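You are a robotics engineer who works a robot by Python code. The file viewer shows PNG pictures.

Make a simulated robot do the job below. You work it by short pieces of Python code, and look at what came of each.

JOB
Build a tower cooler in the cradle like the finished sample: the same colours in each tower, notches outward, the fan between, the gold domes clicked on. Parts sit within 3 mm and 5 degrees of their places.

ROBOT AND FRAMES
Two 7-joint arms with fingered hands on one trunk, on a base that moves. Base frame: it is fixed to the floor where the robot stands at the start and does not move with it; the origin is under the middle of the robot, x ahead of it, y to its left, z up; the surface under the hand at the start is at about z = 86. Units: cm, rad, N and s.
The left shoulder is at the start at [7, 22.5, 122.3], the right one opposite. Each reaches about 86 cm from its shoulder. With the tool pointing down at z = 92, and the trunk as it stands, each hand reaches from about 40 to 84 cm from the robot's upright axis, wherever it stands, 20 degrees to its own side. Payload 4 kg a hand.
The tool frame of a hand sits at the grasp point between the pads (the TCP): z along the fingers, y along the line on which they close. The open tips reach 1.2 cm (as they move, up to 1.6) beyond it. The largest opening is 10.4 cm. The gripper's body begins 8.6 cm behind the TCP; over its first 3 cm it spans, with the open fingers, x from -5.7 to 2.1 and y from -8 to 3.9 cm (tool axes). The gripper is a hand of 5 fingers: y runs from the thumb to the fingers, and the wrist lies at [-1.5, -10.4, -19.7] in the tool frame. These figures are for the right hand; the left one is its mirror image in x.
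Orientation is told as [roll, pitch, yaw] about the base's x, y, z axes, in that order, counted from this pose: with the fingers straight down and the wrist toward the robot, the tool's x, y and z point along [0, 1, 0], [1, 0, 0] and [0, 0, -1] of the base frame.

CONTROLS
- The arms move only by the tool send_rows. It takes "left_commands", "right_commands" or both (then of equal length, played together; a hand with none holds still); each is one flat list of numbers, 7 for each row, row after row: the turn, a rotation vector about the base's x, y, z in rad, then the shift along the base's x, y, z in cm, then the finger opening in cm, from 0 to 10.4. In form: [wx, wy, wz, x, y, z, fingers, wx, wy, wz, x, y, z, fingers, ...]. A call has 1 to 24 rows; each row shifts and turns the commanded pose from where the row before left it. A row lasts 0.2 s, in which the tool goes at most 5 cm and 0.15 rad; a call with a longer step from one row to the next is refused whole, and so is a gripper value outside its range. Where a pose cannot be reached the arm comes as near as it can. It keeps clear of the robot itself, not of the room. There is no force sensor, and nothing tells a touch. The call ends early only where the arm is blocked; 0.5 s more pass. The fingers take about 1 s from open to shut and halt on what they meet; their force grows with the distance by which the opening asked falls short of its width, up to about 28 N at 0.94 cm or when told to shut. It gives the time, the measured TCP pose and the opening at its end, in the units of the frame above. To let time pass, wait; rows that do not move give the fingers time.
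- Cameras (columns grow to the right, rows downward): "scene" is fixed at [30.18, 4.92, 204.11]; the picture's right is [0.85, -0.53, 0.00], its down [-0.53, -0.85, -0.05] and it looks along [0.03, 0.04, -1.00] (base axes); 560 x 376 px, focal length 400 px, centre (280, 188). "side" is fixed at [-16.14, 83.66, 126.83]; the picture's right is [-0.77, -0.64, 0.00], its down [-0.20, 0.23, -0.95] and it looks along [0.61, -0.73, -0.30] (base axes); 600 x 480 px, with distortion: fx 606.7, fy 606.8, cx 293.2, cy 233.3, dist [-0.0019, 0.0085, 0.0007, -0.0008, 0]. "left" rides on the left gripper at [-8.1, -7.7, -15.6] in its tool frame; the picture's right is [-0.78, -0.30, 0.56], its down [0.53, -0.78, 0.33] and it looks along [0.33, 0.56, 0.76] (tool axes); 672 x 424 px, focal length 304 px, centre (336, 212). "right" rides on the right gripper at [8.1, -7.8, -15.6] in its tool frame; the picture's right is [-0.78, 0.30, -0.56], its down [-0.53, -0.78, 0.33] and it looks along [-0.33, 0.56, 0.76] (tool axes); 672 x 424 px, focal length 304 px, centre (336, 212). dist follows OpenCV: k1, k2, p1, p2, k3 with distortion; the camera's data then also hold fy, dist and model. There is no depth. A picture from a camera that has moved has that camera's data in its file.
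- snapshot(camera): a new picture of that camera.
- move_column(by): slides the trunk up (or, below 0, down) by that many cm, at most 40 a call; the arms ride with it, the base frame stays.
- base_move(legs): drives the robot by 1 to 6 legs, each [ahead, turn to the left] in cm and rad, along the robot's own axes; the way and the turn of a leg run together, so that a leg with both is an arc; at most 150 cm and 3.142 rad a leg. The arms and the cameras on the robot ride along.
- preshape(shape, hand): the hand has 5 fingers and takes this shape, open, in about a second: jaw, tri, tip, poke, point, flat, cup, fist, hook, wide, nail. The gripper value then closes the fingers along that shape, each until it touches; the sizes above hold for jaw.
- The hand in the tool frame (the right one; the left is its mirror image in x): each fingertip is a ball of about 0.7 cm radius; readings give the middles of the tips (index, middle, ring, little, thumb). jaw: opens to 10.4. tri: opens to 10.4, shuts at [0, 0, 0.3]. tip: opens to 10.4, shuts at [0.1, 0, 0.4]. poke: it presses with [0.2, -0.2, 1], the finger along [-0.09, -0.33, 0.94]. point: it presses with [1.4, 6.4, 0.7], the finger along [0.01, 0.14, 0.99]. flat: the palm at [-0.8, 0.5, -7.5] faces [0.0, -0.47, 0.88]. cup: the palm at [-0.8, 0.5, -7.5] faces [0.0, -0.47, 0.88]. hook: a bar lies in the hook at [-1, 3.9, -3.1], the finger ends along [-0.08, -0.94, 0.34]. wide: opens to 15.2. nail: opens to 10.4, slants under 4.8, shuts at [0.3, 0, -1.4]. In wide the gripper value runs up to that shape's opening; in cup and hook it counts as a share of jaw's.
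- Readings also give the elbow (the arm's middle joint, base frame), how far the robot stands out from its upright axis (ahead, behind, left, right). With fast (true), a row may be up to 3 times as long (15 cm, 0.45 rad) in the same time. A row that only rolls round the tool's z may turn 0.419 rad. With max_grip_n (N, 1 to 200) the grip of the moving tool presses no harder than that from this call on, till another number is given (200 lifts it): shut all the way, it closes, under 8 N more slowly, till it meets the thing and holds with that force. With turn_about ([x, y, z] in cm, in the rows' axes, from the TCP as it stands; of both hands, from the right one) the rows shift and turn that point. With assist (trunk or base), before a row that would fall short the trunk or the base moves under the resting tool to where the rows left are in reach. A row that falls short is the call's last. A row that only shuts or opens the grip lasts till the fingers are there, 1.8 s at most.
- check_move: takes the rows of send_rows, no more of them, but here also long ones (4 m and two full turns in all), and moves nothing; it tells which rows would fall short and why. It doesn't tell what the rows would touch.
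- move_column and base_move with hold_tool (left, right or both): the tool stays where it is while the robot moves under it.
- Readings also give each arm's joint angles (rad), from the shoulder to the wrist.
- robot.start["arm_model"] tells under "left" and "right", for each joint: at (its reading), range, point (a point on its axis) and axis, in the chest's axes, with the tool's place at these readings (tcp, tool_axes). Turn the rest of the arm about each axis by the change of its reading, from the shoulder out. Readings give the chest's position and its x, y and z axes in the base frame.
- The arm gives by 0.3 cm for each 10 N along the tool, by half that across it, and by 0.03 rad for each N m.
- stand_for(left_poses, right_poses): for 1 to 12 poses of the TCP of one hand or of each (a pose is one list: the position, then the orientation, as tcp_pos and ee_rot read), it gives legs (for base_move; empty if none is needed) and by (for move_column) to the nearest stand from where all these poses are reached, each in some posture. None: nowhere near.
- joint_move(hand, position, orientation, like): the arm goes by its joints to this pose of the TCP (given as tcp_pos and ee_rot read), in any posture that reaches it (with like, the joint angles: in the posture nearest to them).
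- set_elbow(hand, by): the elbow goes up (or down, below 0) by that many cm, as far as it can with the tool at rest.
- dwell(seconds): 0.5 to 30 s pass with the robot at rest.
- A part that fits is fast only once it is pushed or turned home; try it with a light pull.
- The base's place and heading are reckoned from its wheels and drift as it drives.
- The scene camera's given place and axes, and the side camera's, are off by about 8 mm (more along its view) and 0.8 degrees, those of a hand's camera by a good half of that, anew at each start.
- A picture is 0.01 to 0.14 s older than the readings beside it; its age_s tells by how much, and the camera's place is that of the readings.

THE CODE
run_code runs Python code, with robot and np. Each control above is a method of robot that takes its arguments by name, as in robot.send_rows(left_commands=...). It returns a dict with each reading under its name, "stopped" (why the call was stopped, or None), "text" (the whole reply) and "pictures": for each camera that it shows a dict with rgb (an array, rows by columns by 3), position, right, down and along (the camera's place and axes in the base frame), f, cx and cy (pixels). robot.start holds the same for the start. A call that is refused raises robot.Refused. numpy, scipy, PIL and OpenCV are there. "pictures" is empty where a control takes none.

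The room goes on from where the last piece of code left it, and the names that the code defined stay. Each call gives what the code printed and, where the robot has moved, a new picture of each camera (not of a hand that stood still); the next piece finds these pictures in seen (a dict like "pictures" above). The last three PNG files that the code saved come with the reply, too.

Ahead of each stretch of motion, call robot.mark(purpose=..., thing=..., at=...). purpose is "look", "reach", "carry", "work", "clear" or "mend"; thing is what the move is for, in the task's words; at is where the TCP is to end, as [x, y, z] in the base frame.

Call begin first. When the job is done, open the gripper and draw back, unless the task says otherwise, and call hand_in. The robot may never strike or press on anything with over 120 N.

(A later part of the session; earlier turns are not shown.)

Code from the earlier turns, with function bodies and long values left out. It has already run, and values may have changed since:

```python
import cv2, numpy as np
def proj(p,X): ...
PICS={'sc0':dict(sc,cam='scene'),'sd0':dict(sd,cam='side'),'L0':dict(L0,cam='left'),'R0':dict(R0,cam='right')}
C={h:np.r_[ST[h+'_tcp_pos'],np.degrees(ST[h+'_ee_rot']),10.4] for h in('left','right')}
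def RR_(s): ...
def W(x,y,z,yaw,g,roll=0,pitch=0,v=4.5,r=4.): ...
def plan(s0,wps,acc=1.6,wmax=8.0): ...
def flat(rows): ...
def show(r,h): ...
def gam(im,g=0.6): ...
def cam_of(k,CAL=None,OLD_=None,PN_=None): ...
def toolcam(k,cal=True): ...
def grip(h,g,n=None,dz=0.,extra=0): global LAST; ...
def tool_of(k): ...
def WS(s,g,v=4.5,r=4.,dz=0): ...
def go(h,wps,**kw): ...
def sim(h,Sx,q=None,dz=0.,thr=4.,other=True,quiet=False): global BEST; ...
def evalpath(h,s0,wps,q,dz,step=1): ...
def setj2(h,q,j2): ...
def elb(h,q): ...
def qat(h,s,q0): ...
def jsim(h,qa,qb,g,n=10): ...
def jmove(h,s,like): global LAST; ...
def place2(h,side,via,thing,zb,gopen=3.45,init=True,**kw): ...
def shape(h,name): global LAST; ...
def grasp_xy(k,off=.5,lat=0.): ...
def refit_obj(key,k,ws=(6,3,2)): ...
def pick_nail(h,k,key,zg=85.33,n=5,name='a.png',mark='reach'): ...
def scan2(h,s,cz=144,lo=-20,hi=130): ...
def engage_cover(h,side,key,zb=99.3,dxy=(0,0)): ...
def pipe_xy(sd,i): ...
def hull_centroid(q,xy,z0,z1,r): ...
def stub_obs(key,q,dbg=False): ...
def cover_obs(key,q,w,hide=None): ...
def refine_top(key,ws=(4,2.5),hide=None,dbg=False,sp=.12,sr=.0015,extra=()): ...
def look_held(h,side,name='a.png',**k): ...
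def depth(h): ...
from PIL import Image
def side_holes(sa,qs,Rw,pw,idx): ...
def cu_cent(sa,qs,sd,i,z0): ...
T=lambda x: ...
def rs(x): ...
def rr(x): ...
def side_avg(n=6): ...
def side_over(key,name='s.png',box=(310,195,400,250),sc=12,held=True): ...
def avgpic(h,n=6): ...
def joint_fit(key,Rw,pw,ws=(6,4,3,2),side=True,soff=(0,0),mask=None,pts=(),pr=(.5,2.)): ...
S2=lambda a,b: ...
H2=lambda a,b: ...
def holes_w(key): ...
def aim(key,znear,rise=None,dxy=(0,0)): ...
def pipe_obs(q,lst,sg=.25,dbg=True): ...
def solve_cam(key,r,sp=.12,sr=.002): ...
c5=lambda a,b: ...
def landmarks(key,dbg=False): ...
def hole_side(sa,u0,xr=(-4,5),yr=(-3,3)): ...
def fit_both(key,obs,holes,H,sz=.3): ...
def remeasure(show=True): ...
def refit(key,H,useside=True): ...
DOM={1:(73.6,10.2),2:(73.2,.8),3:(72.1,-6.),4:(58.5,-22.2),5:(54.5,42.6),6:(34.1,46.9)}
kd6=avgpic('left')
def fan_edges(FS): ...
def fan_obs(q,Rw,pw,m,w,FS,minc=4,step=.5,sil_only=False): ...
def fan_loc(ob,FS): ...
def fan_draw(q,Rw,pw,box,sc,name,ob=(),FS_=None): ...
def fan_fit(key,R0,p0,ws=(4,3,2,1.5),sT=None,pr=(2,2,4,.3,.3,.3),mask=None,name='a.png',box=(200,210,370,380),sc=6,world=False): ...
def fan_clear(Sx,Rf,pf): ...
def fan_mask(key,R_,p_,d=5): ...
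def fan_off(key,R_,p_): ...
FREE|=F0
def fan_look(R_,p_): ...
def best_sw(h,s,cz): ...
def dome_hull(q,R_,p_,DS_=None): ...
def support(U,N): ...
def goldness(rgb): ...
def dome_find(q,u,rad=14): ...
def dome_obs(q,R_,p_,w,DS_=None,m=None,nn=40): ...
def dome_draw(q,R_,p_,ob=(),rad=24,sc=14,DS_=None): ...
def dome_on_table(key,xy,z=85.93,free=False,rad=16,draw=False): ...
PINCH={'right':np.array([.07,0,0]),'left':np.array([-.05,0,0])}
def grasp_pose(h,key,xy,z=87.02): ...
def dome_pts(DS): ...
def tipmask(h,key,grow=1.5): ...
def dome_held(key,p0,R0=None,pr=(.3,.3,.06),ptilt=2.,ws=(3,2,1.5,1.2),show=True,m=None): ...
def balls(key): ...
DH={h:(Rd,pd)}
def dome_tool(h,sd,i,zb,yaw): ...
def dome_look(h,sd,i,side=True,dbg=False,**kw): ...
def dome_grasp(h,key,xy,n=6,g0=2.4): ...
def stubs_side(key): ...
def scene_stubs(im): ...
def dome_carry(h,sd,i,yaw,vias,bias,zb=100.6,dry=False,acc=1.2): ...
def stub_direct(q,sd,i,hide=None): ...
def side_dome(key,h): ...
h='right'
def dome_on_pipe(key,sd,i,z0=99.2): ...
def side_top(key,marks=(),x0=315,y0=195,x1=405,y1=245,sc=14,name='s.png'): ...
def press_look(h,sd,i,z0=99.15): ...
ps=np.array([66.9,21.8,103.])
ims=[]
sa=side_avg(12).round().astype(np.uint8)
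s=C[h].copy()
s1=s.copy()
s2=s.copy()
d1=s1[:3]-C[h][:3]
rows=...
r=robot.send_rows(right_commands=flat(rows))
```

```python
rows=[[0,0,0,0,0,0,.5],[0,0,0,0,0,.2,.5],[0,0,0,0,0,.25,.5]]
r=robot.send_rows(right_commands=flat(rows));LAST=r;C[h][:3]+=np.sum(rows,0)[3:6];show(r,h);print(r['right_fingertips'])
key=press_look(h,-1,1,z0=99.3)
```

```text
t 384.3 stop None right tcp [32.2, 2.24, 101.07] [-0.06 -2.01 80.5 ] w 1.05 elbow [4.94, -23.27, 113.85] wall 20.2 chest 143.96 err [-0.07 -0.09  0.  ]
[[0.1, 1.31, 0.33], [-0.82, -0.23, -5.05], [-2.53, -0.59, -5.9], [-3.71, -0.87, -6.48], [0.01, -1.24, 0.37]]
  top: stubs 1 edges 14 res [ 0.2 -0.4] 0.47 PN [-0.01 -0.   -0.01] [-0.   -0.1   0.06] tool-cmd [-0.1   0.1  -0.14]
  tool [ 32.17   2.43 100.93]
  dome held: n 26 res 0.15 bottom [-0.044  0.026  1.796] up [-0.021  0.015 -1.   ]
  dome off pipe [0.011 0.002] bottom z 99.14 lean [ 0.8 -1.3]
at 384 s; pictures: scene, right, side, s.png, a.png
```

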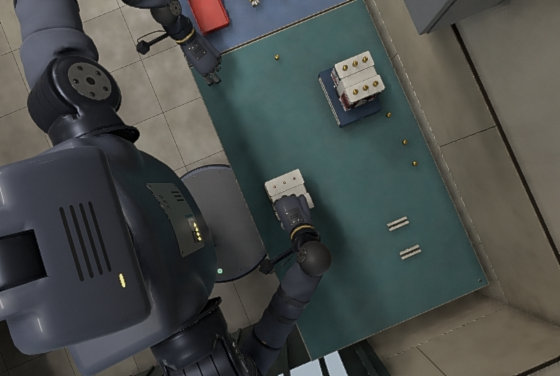

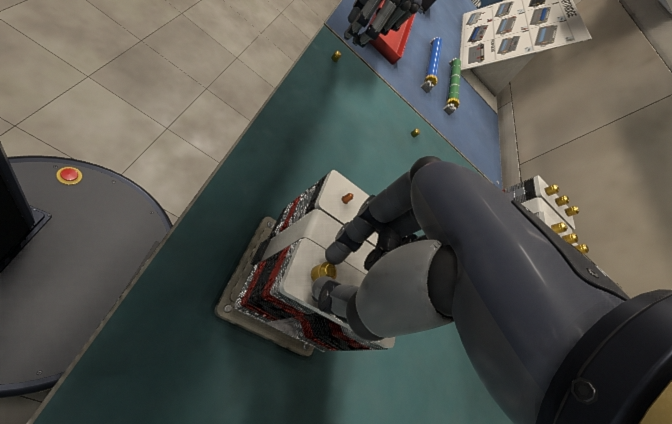

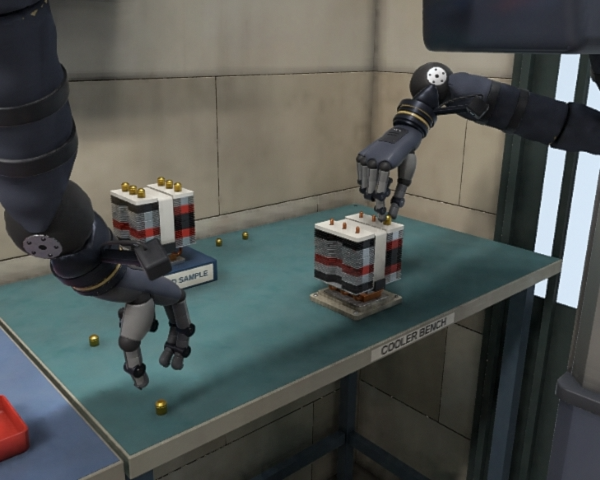

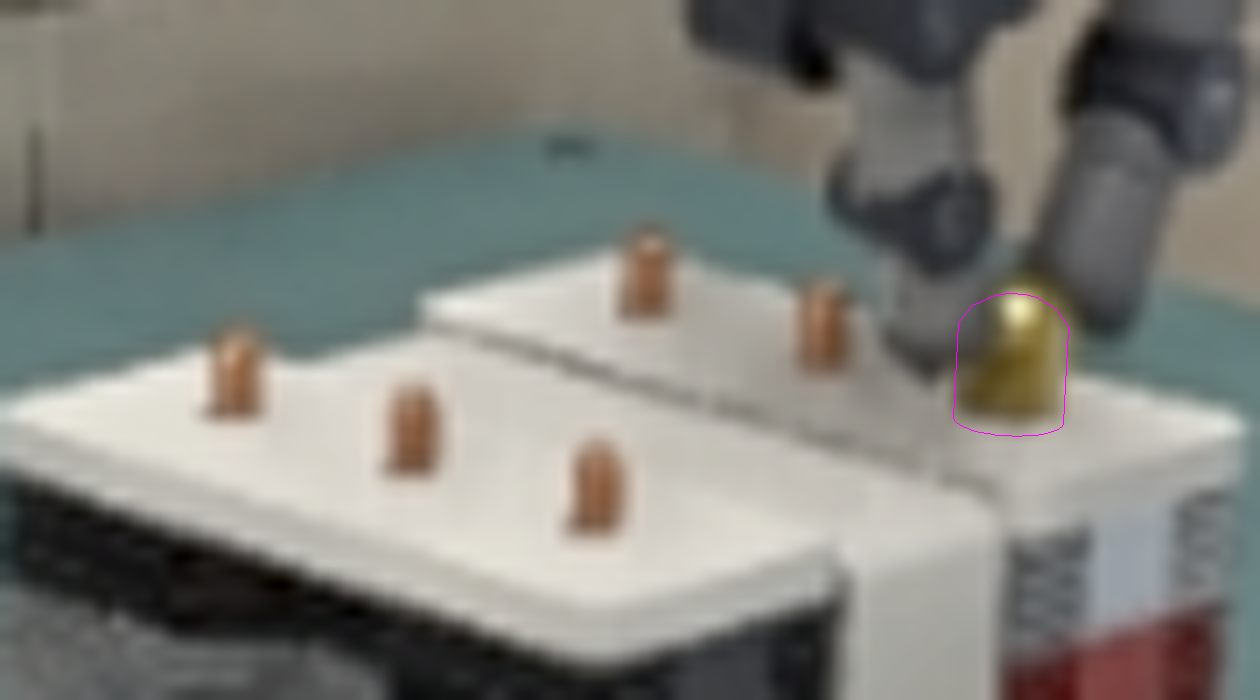

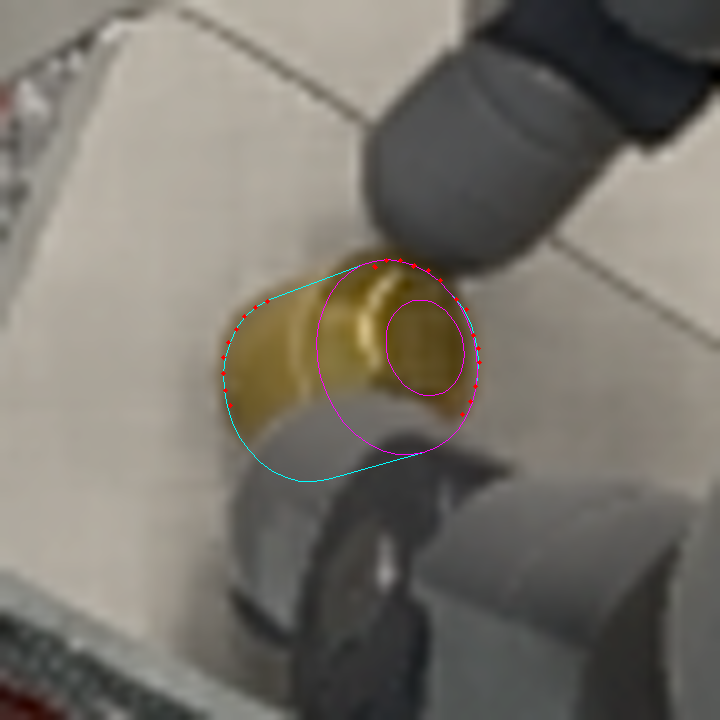

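```python
ks=[k for k in PICS if k.startswith('sR')][-16:]
x0,y0,x1,y1=376,208,398,230
ims=[]
for k in ks:
    im=PICS[k]['rgb'].astype(float)[y0:y1,x0:x1];w=np.clip(im[...,0]+im[...,1]-2*150,0,None)*(np.arange(y0,y1)[:,None]<219)*(np.abs(np.arange(x0,x1)[None]-387)<3)
    ye=(im[...,0]+im[...,1])/2-im[...,2];col=ye[:,9:13].mean(1)
    print(k,PICS[k[1:]]['cmd'][2].round(2),'hl',(np.sum(w*np.arange(y0,y1)[:,None])/max(w.sum(),1)).round(2),int(w.sum()),'B',im[14:20,9:13,2].mean(1).round(0))
    ims.append(cv2.resize(gam(PICS[k]['rgb'],.75)[y0:y1,x0:x1],None,fx=16,fy=16,interpolation=cv2.INTER_CUBIC))
Image.fromarray(np.vstack([np.hstack(ims[-10:][:5]),np.hstack(ims[-5:])])).save('s.png')
```

```text
sR143 101.37 hl 212.11 55 B [ 54.  53.  59. 120. 154. 156.]
sR144 101.37 hl 212.09 54 B [ 54.  52.  60. 121. 154. 157.]
sR145 101.04 hl 214.32 163 B [ 27.  33.  49. 120. 154. 158.]
sR146 101.04 hl 214.32 165 B [ 28.  33.  49. 120. 155. 158.]
sR147 100.71 hl 216.28 356 B [ 26.  26.  41. 105. 140. 145.]
sR148 100.71 hl 216.28 359 B [ 27.  26.  42. 104. 140. 145.]
sR149 102.01 hl 215.96 489 B [ 36.  40.  52. 127. 160. 164.]
sR150 102.01 hl 215.97 491 B [ 35.  40.  52. 126. 158. 164.]
sR151 101.16 hl 0.0 0 B [ 34.  35.  48. 116. 152. 157.]
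sR152 101.16 hl 0.0 0 B [ 34.  36.  47. 116. 151. 157.]
sR153 100.74 hl 0.0 0 B [ 36.  38.  48. 115. 150. 155.]
sR154 100.74 hl 0.0 0 B [ 36.  38.  48. 114. 149. 155.]
sR155 100.62 hl 216.51 393 B [ 26.  27.  42. 108. 145. 151.]
sR156 100.62 hl 216.51 395 B [ 27.  27.  42. 108. 146. 151.]
sR157 101.07 hl 216.5 328 B [ 24.  27.  43. 106. 144. 150.]
sR158 101.07 hl 216.5 331 B [ 24.  28.  43. 106. 145. 150.]
at 384 s; pictures: s.png
```

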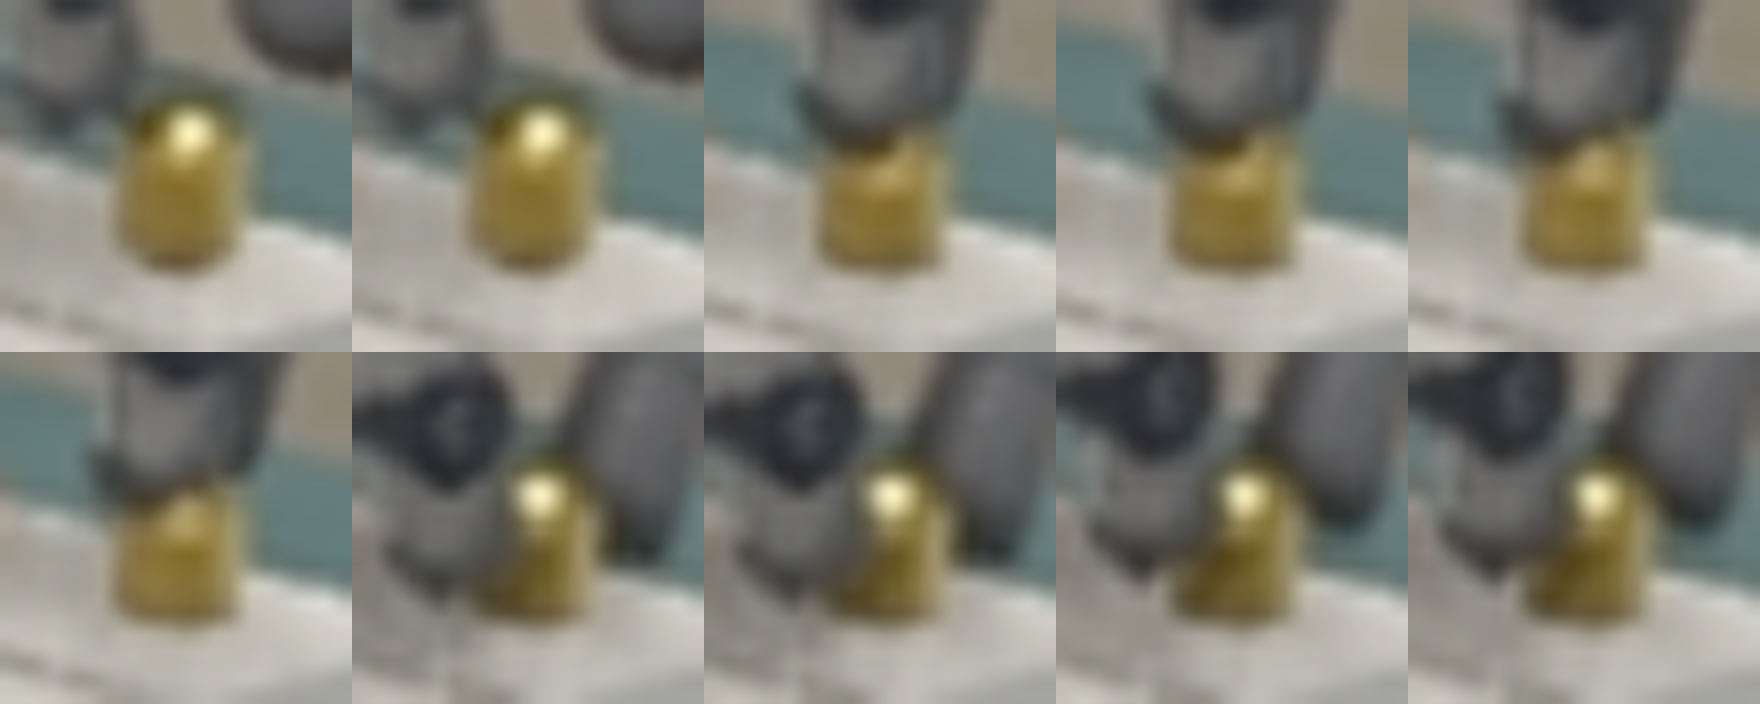

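```python
print(C[h],h)
robot.mark(purpose='work',thing='gold dome',at=[32.27,2.35,101.0])
rows=[[0,0,0,0,0,0,1.7],[0,0,0,.02,0,-.4,1.7],[0,0,0,.02,0,-.35,1.7]]
r=robot.send_rows(right_commands=flat(rows),max_grip_n=200);LAST=r;C[h][:3]+=np.sum(rows,0)[3:6];C[h][6]=1.7;show(r,h)
grip(h,.5,n=3,extra=2)
key=press_look(h,-1,1);print(DH)
```

```text
[ 32.27   2.33 101.07   0.    -2.    80.8    0.5 ] right
 t 385.6 stop None right tcp [32.14, 2.23, 100.46] [-0.06 -2.01 80.62] w 1.69 elbow [4.98, -22.93, 113.72] wall 20.5 chest 143.97 err [-0.17 -0.1   0.14]
 t 387.2 stop None right tcp [32.29, 2.38, 100.44] [-0.06 -2.01 80.5 ] w 0.7 elbow [5.15, -22.89, 113.47] wall 20.6 chest 143.96 err [-0.02  0.05  0.12]
  tips [[0.11, 0.93, 0.36], [-0.81, -0.35, -5.35], [-2.57, -0.57, -6.14], [-3.56, -0.68, -6.58], [0.03, -1.01, 0.21]]
  top: stubs 1 edges 12 res [ 0.  -0.2] 0.22 PN [0.   0.   0.02] [-0.11 -0.    0.06] tool-cmd [-0.07  0.04  0.08]
  tool [ 32.24   2.37 100.4 ]
  dome held: n 26 res 0.31 bottom [0.077 0.086 1.255] up [-0.047  0.027 -0.999]
  dome off pipe [-0.034  0.005] bottom z 99.14 lean [ 2.5 -0.9]
{'right': (array([[-0.951,  0.307,  0.038],
       [ 0.308,  0.951,  0.009],
       [-0.033,  0.02 , -0.999]]), array([-0.033,  0.02 ,  1.348]))}
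at 388 s; pictures: scene, right, side, s.png, a.png
```

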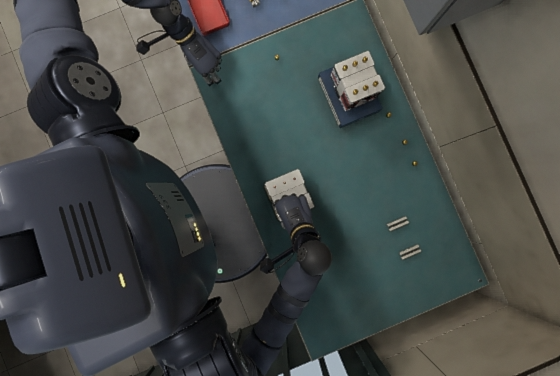

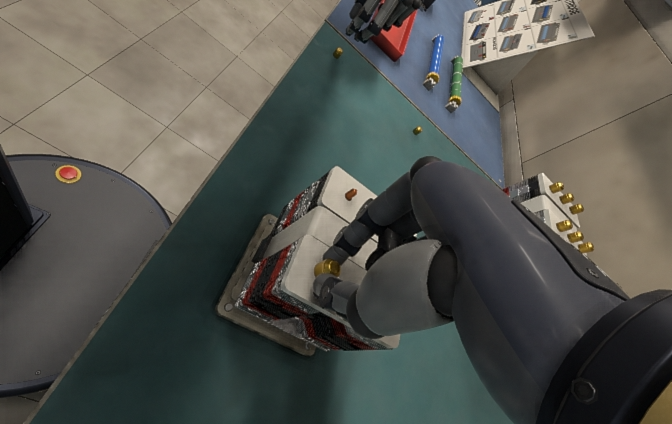

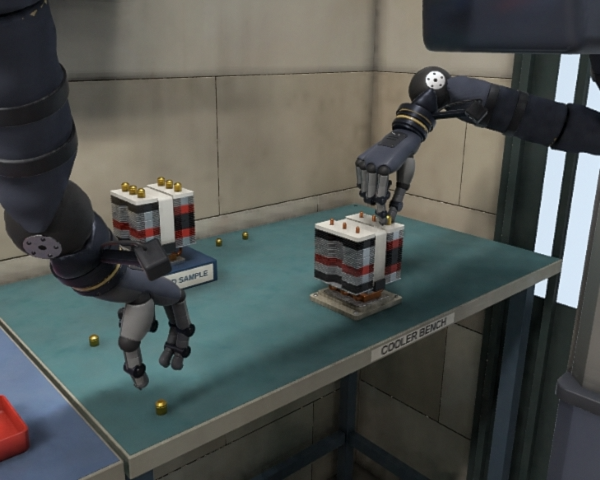

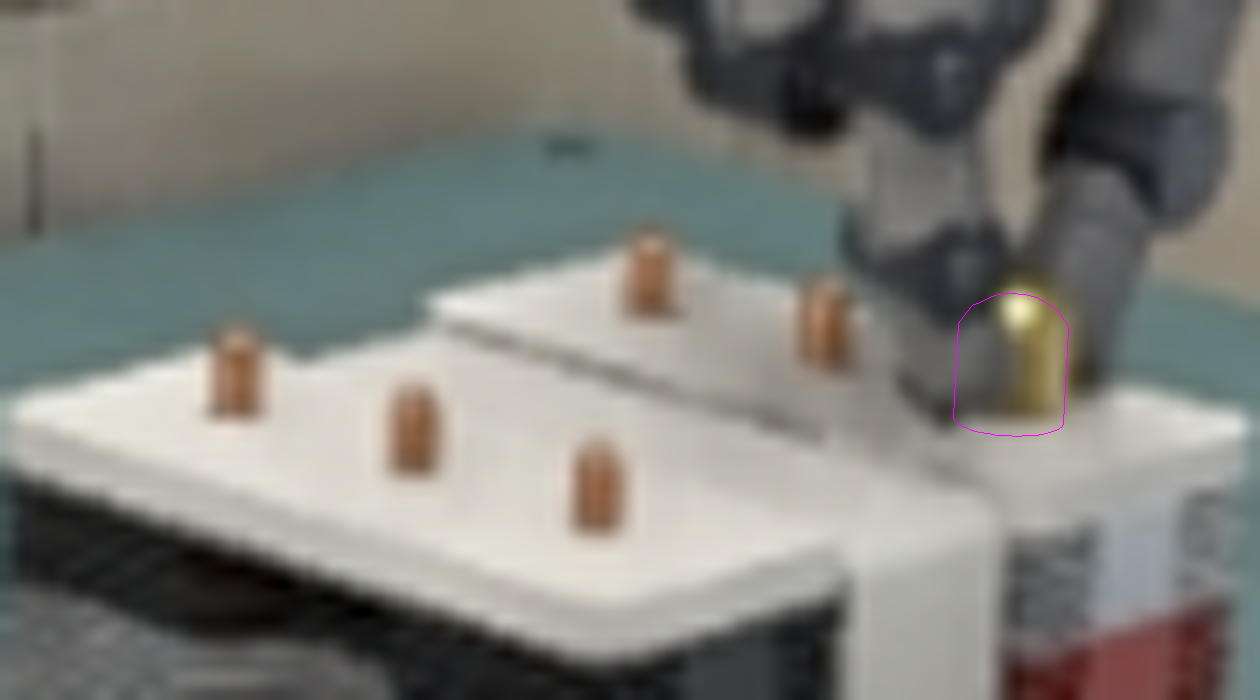

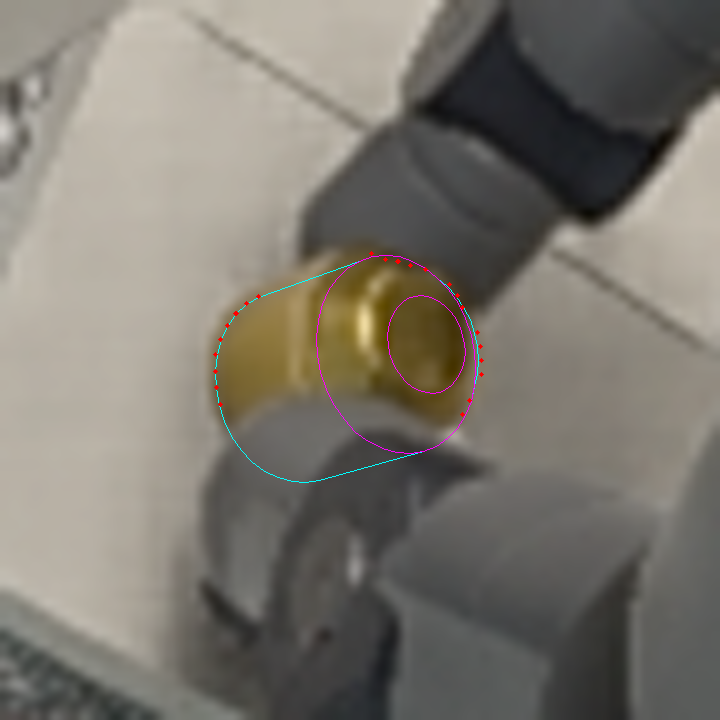

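```python
rows=[[0,0,0,0,0,0,1.02],[0,0,0,0,0,0,1.02]]
r=robot.send_rows(right_commands=flat(rows),max_grip_n=4);LAST=r;C[h][6]=1.02;show(r,h);print(r['right_fingertips'])
key=press_look(h,-1,1)
```

```text
t 389.0 stop None right tcp [32.32, 2.39, 100.36] [-0.06 -1.89 80.5 ] w 1.15 elbow [4.67, -23.02, 113.94] wall 20.4 chest 143.96 err [0.01 0.06 0.04]
[[0.04, 1.21, 0.37], [-0.86, -0.29, -4.69], [-2.45, -0.66, -5.61], [-3.61, -0.75, -6.28], [0.03, -1.29, 0.34]]
  top: stubs 1 edges 12 res [-0.  -0.1] 0.20 PN [-0.01 -0.01  0.02] [-0.06  0.01  0.04] tool-cmd [-0.09  0.06  0.02]
  tool [ 32.22   2.39 100.34]
  dome held: n 31 res 0.16 bottom [0.052 0.115 1.188] up [-0.002  0.038 -0.999]
  dome off pipe [-0.028  0.042] bottom z 99.16 lean [0.1 0.2]
at 389 s; pictures: scene, side, s.png, a.png
```

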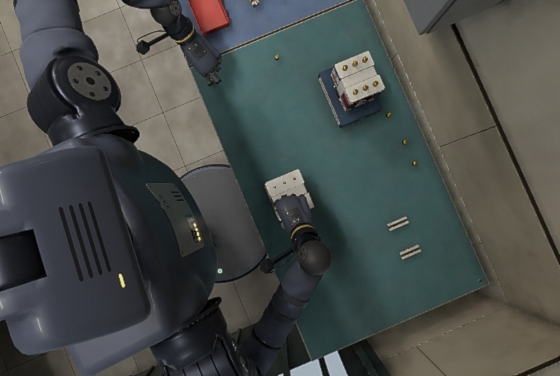

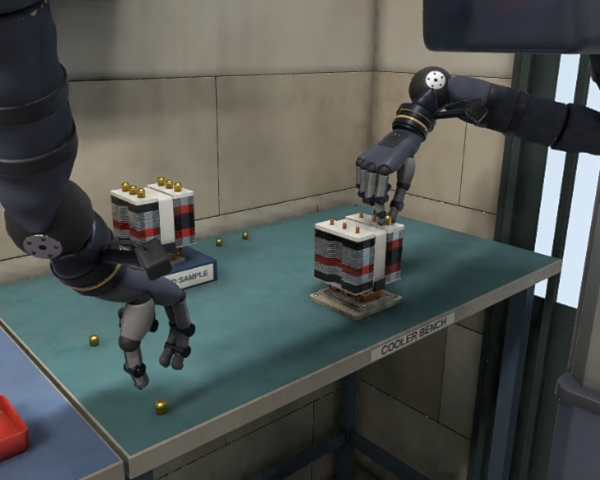

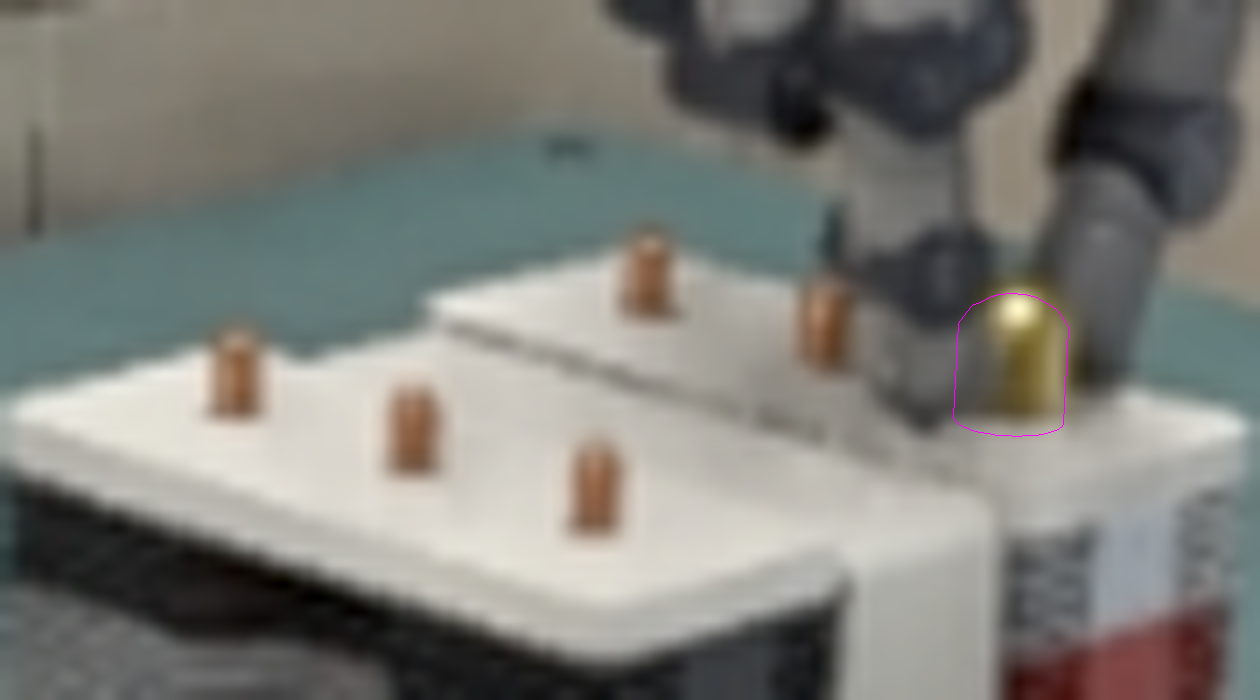

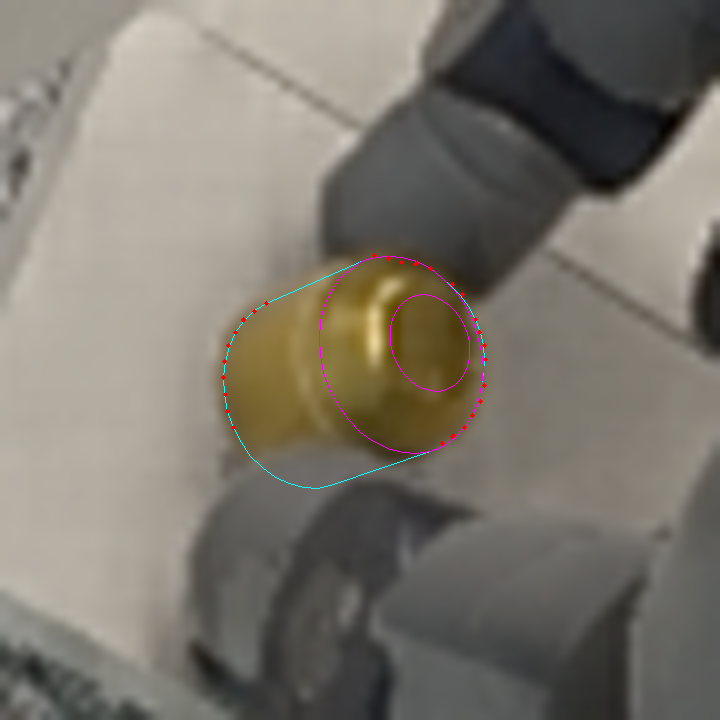

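```python
rows=[[0,0,0,0,0,0,.7],[0,0,0,0,0,0,.7]]
r=robot.send_rows(right_commands=flat(rows),max_grip_n=3);LAST=r;C[h][6]=.7;show(r,h);print(r['right_fingertips'])
k0=avgpic(h,2)
rows=[[0,0,0,0,0,.2,.7],[0,0,0,0,0,.22,.7]]
r=robot.send_rows(right_commands=flat(rows));LAST=r;C[h][:3]+=np.sum(rows,0)[3:6];show(r,h);print(r['right_fingertips'])
key=press_look(h,-1,1,z0=99.3)
Image.fromarray(np.hstack([cv2.resize(gam(PICS[k]['rgb'],.7)[235:305,290:360],None,fx=10,fy=10,interpolation=cv2.INTER_CUBIC) for k in(k0,key)])).save('b.png')
```

```text
t 390.1 stop None right tcp [32.36, 2.4, 100.4] [-0.11 -2.01 80.62] w 0.92 elbow [4.67, -23.02, 113.94] wall 20.4 chest 143.96 err [0.05 0.07 0.08]
[[0.12, 1.05, 0.45], [-0.86, -0.32, -5.13], [-2.37, -0.69, -5.95], [-3.59, -0.71, -6.59], [0.03, -0.98, 0.18]]
 t 391.3 stop None right tcp [32.3, 2.31, 100.67] [ 0.   -1.89 80.56] w 0.91 elbow [5.03, -23.33, 113.79] wall 20.1 chest 143.96 err [-0.01 -0.02 -0.07]
[[0.12, 1.05, 0.45], [-0.86, -0.42, -5.26], [-2.5, -0.63, -6.08], [-3.59, -0.71, -6.59], [-0.01, -0.94, 0.27]]
  top: stubs 1 edges 13 res [ 0.  -0.1] 0.13 PN [ 0.   -0.03  0.  ] [ 0.06 -0.02  0.16] tool-cmd [-0.05  0.02 -0.07]
  tool [ 32.26   2.35 100.67]
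  dome held: n 25 res 0.31 bottom [0.088 0.129 1.54 ] up [-0.048 -0.018 -0.999]
  dome off pipe [-0.012  0.033] bottom z 99.13 lean [ 2.1 -3.4]
at 391 s; pictures: scene, right, side, s.png, a.png, b.png
```

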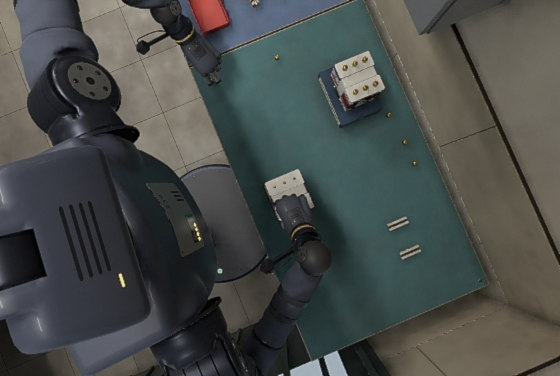

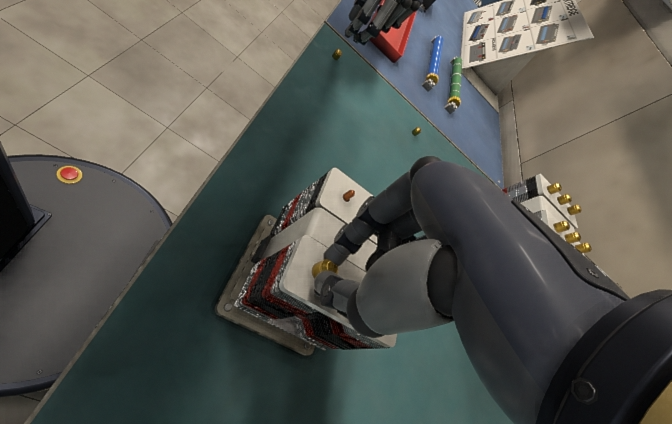

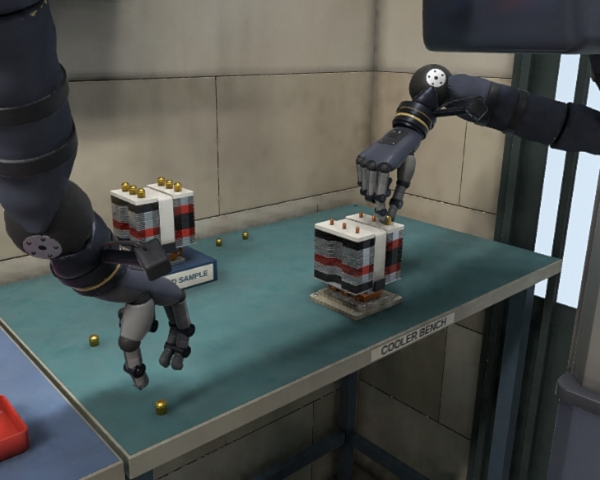

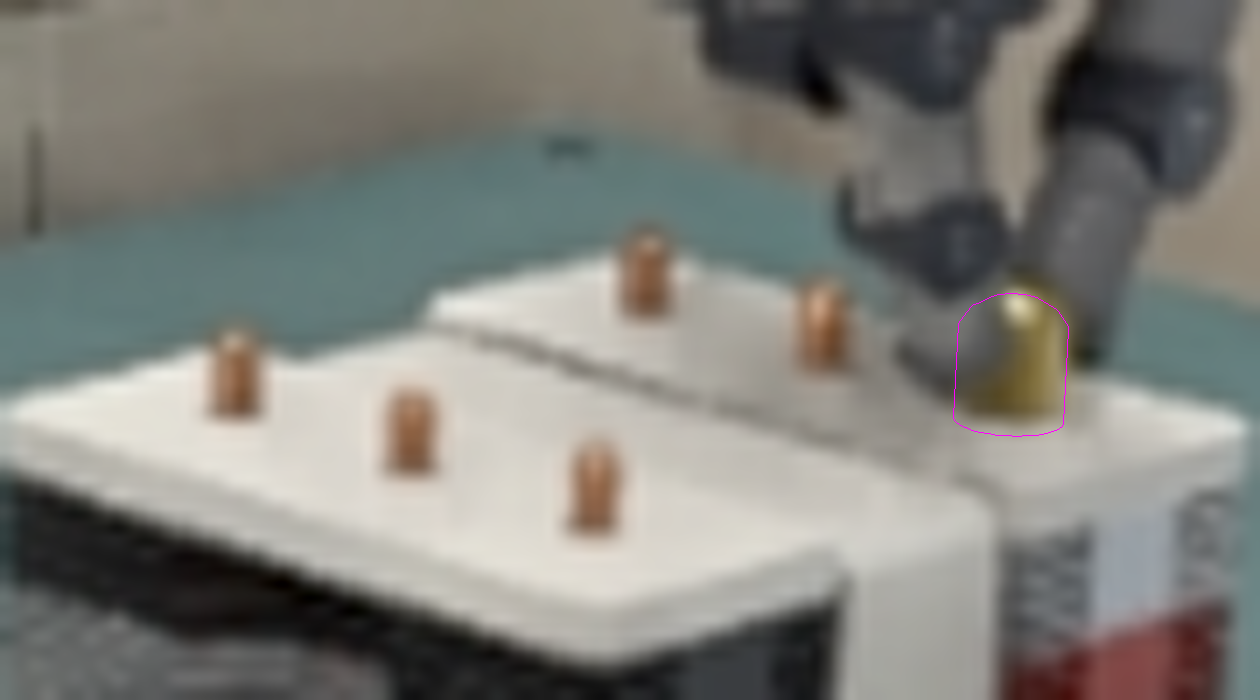

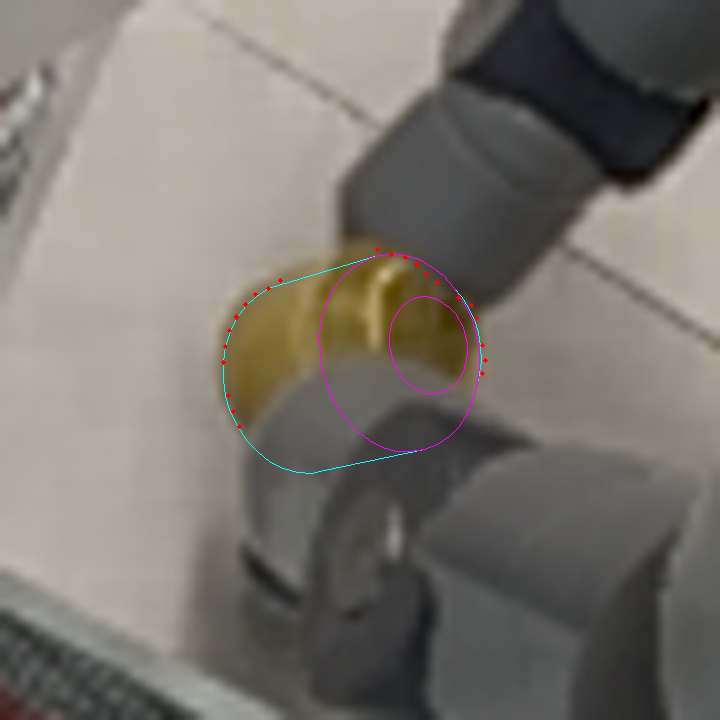

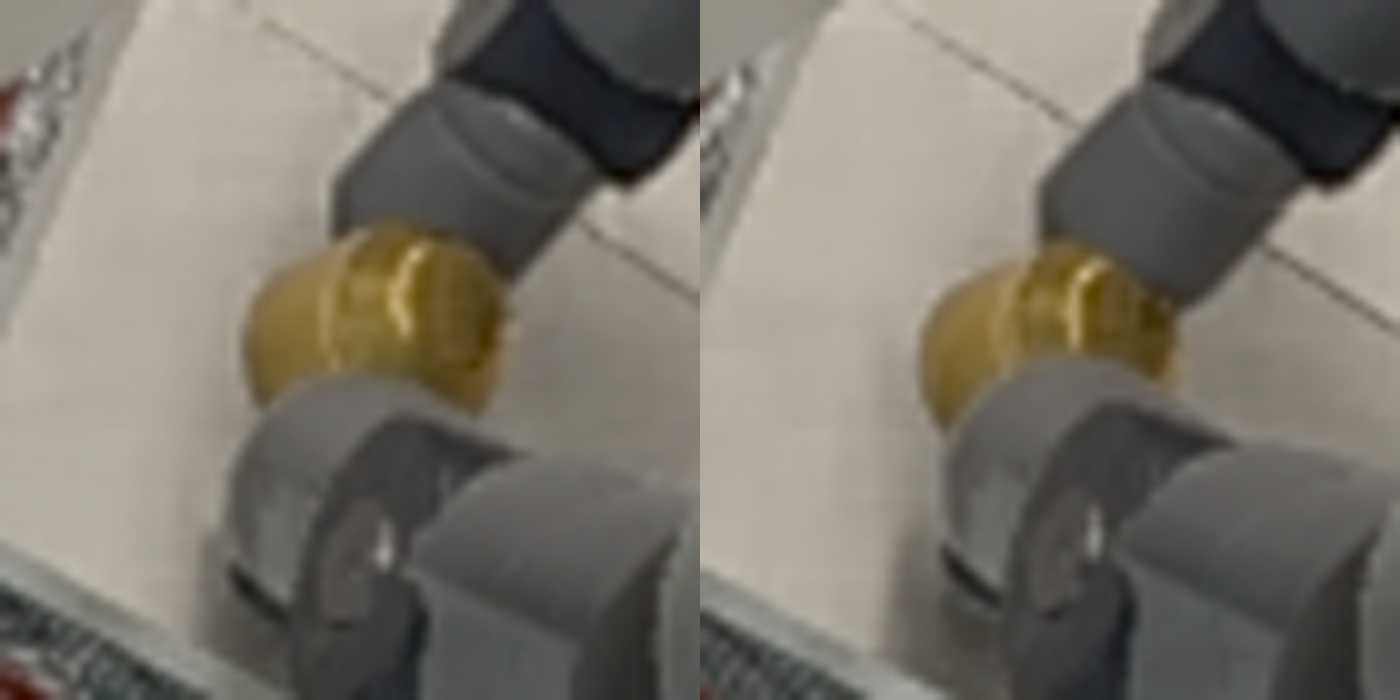

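```python
FREE.discard((-1,1));ZD=99.13
s=C[h].copy()
wps=[WS(s,2.4,v=1.,r=.4,dz=.5),W(33,2,104.5,80,2.4,pitch=-2,v=2.5,r=2.5),W(52,-6,108,60,2.4,pitch=-2,v=4.3)]
Sx=plan(C[h],wps,acc=1.2);print(Sx[:,[0,1,2,5,6]].round(1));sim(h,Sx);print(evalpath(h,C[h],wps,LAST[h+'_joint angles'],0)[1])
robot.mark(purpose='clear',thing='gold dome',at=[52,-6,108])
go(h,wps,acc=1.2,max_grip_n=6)
key=avgpic(h,4);side_top(key,[(-1,1)])
```

```text
[[ 32.3   2.3 100.7  80.8   0.7]
 [ 32.3   2.3 100.9  80.8   1.2]
 [ 32.3   2.3 101.1  80.8   2. ]
 [ 32.5   2.2 102.3  80.5   2.4]
 [ 33.6   1.7 104.3  79.3   2.4]
 [ 36.6   0.5 105.2  76.2   2.4]
 [ 40.3  -1.1 105.8  72.4   2.4]
 [ 43.9  -2.6 106.5  68.5   2.4]
 [ 47.3  -4.  107.1  64.9   2.4]
 [ 49.8  -5.1 107.6  62.3   2.4]
 [ 51.4  -5.7 107.9  60.6   2.4]
 [ 52.   -6.  108.   60.    2.4]]
  sim right 11 rows ikerr 0.000 sw 26 elbow [ 20. -23. 115.] q2 0.36 near limits {} {'cooler/hand': (-0.5, 1), 'plates/hand': (0.6, 1)}
{'wall': 9.46, 'torso': 9.25, 'j4': 0.27, 'j6': 0.48, 'j2': 0.36, 'obs': 13.99, 'err': 0.0, 'jo': 1.0}
 t 393.8 stop None right tcp [52.14, -6.06, 108.18] [ 0.29 -1.89 60.1 ] w 2.24 elbow [19.82, -22.89, 115.29] wall 22.8 chest 143.94 err [ 0.14 -0.06  0.18]
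at 394 s; pictures: scene, right, side, s.png
```

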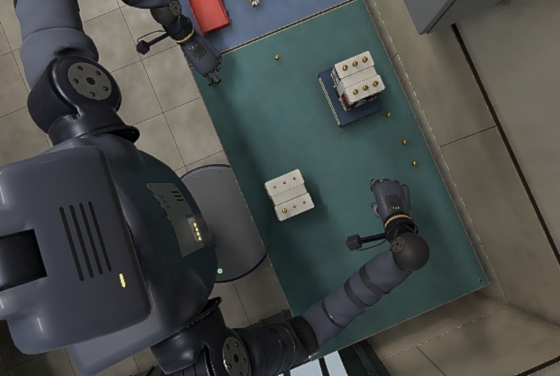

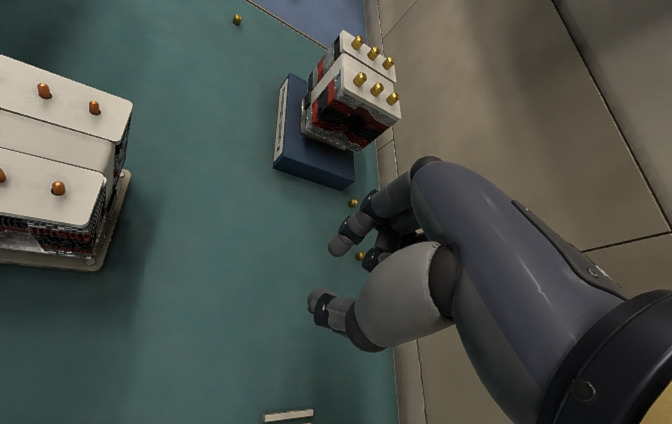

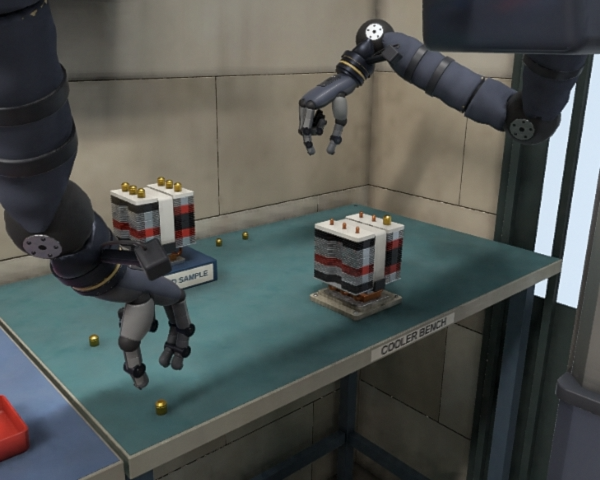

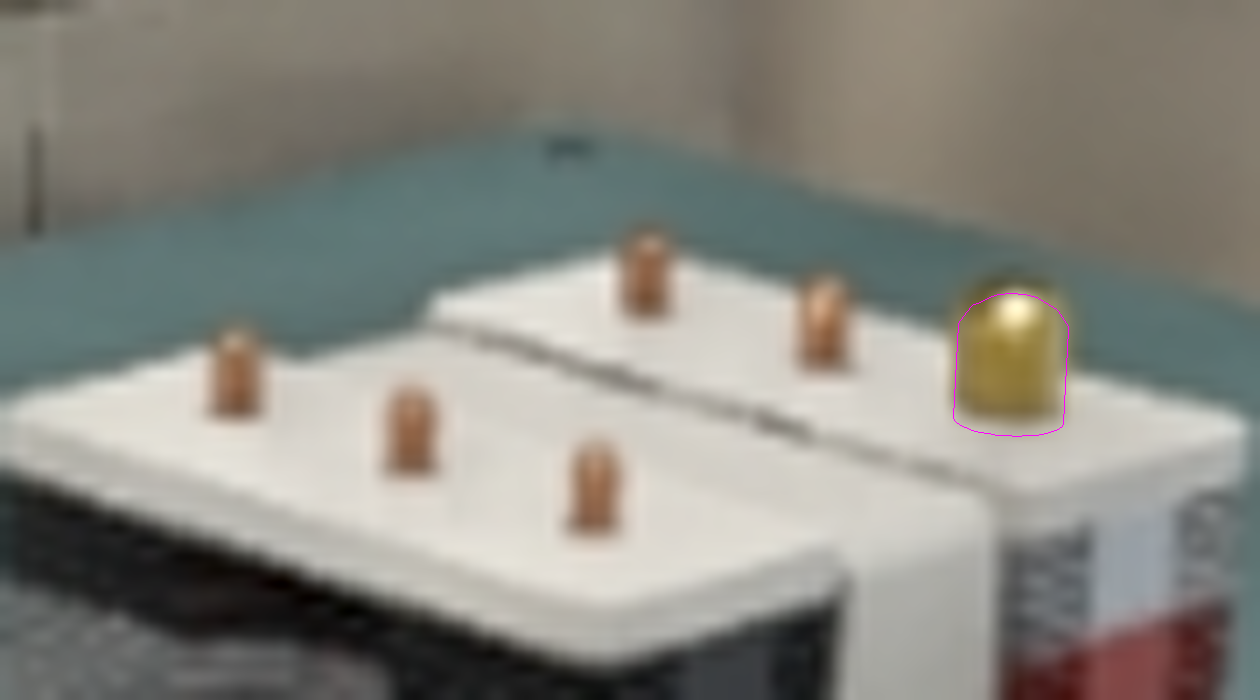

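```python
h='left';PINCH['left']=np.array([-.06,.03,1.38])
xy=dome_on_table(kd6,DOM[6],rad=18);print(xy,DOM[6],PICS[kd6]['cmd'],tool_of(kd6)[1])
bias=tool_of(kd6)[1]-PICS[kd6]['cmd'][:3];print(bias)
s=np.r_[0,0,0,0,-2,-80.];s[:3]=np.r_[xy,85.93]-RR_(s)@PINCH[h]-bias;print(s)
robot.mark(purpose='reach',thing='gold dome',at=[float(xy[0]),float(xy[1]),87.3])
shape(h,'tip')
wps=[WS(s,2.4,v=2.,dz=2.0)]
Sx=plan(C[h],wps,acc=1.);print(Sx[:,[0,1,2,4,6]].round(1))
go(h,wps,acc=1.,max_grip_n=200)
avgpic(h,1);key=avgpic(h,4);xy,im=dome_on_table(key,xy,rad=20,draw=True);Image.fromarray(im).save('a.png');print(LAST['left_fingertips'],tool_of(key)[1]-C[h][:3])
```

```text
dome L118 [34.677 46.46   0.62   1.12   1.42 ] 40 res 1.03
[34.677 46.46 ] (34.1, 46.9) [ 34.1  46.8  92.    0.    0.  -80.    3.2] [33.956 47.165 92.333]
[-0.144  0.365  0.333]
[ 34.867  46.182  86.976   0.     -2.    -80.   ]
 t 394.7 stop None left tcp [33.98, 47.12, 92.28] [  0.29   0.   -80.04] w 9.34 elbow [20.48, 66.06, 138.78] wall 110.8 chest 143.94 err [-0.12  0.32  0.28]
  tips [[0.04, 5.52, 0.31], [0.87, -0.38, -4.28], [2.45, -0.7, -5.53], [3.62, -0.86, -6.18], [0.01, -5.74, 0.17]]
[[34.1 46.8 92.   0.  10.4]
 [34.1 46.8 91.8 -0.1  9.9]
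 [34.3 46.7 91.4 -0.4  8.7]
 [34.4 46.6 90.8 -0.8  7.2]
 [34.6 46.4 90.2 -1.2  5.6]
 [34.7 46.3 89.6 -1.6  4.1]
 [34.8 46.2 89.2 -1.9  2.9]
 [34.9 46.2 89.  -2.   2.4]]
 t 396.9 stop None left tcp [35.01, 46.23, 89.19] [  0.    -2.06 -80.04] w 2.69 elbow [21.45, 65.59, 135.61] wall 110.5 chest 144.17 err [0.14 0.05 0.21]
  dome L168 [34.695 46.426  0.62   1.12   1.42 ] 40 res 1.00
[[-0.2, 1.03, 0.13], [0.89, -0.37, -4.83], [2.45, -0.7, -5.53], [3.68, -0.79, -6.26], [-0.03, -1.81, 0.25]] [-0.036  0.146  0.246]
at 397 s; pictures: scene, left, side, a.png
```

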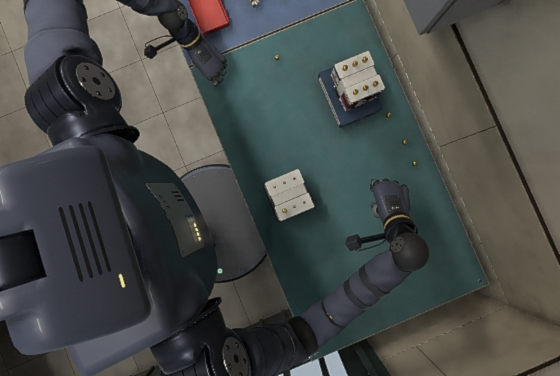

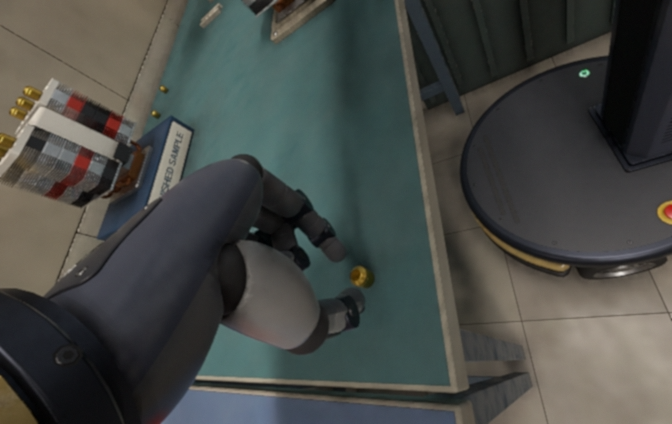

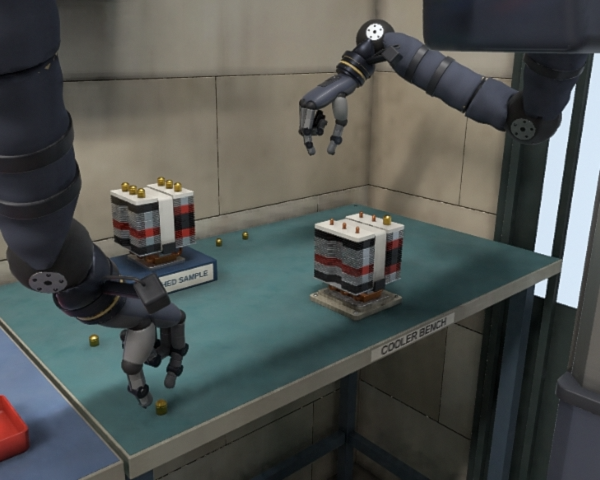

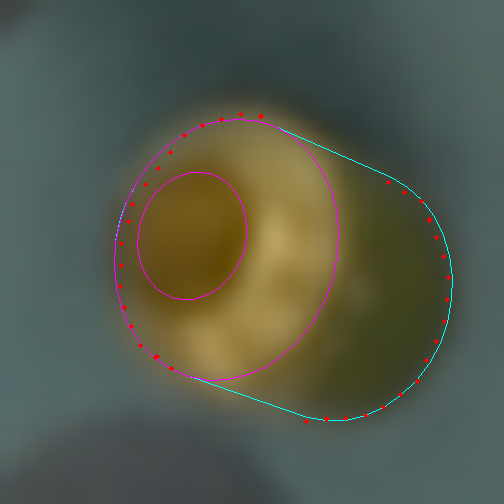

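```python
r=robot.snapshot(camera='left');print({k:v for k,v in r.items() if 'left' in k});
key=avgpic(h,4);q=cam_of(key);A=cv2.resize(gam(q['rgb'],.7)[210:340,300:410],None,fx=8,fy=8,interpolation=cv2.INTER_CUBIC)
qh=toolcam(key)
for p in [(0,2.0,.3),(-.2,1.03,.13),(0,-1.81,.25)]:
    u=(proj(qh,np.array(p))[0]-[300,210])*8;cv2.circle(A,(int(u[0]),int(u[1])),5,(255,0,0),-1)
Image.fromarray(A).save('a.png'); xy=dome_on_table(key,xy,rad=20)
```

```text
{}
  dome L169 [34.698 46.422  0.62   1.12   1.42 ] 40 res 0.99
at 397 s; pictures: a.png
```

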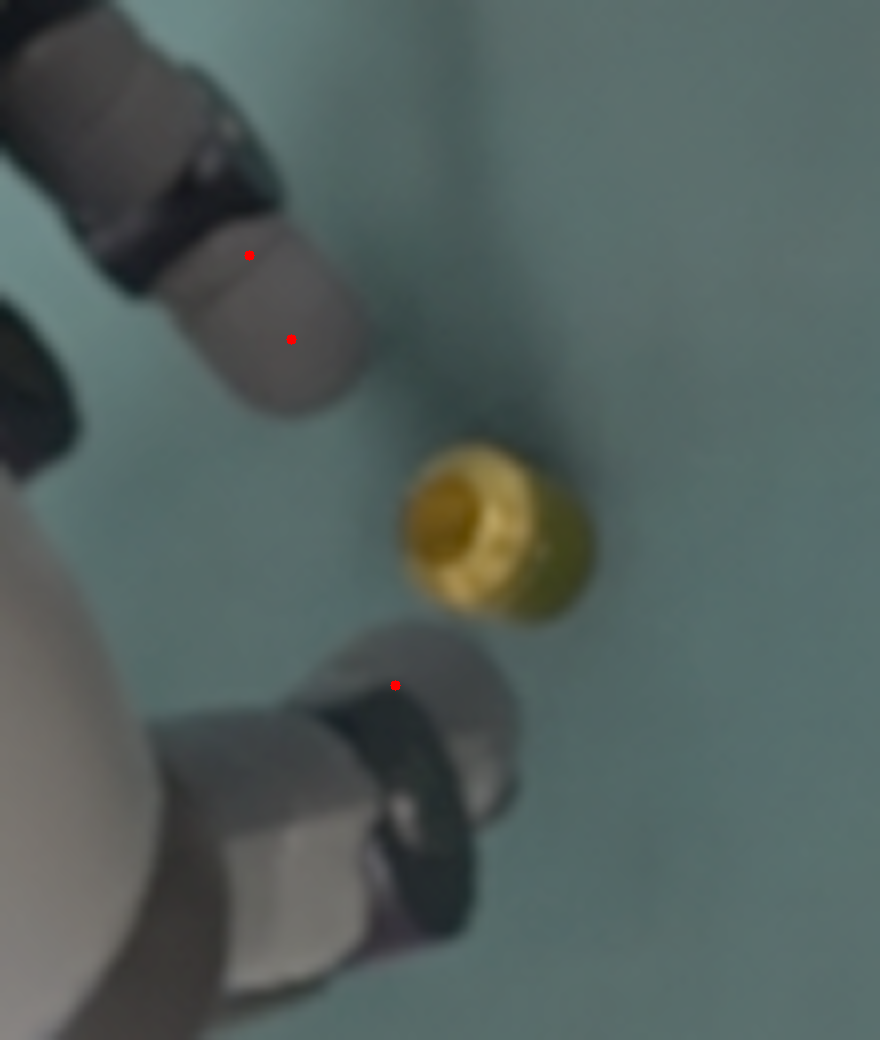

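```python
grip(h,3.0,n=6,extra=1)
key=avgpic(h,4);q=cam_of(key);A=cv2.resize(gam(q['rgb'],.7)[210:340,300:410],None,fx=8,fy=8,interpolation=cv2.INTER_CUBIC)
qh=toolcam(key)
for p in np.array(LAST['left_fingertips'])[[0,4]]:
    u=(proj(qh,np.array(p))[0]-[300,210])*8;cv2.circle(A,(int(u[0]),int(u[1])),5,(255,0,0),-1)
Image.fromarray(A).save('a.png');xy=dome_on_table(key,xy,rad=20);print(tool_of(key)[1]-C[h][:3])
```

```text
t 397.7 stop None left tcp [35.02, 46.24, 89.2] [  0.11  -2.06 -80.04] w 2.97 elbow [21.45, 65.59, 135.61] wall 110.5 chest 144.18 err [0.15 0.06 0.22]
  tips [[0.01, 2.25, 0.39], [0.91, -0.35, -4.73], [2.51, -0.68, -5.48], [3.6, -0.75, -6.23], [0.0, -2.19, 0.23]]
  dome L170 [34.704 46.43   0.62   1.12   1.42 ] 40 res 0.96
[-0.026  0.163  0.269]
at 398 s; pictures: scene, left, side, a.png
```

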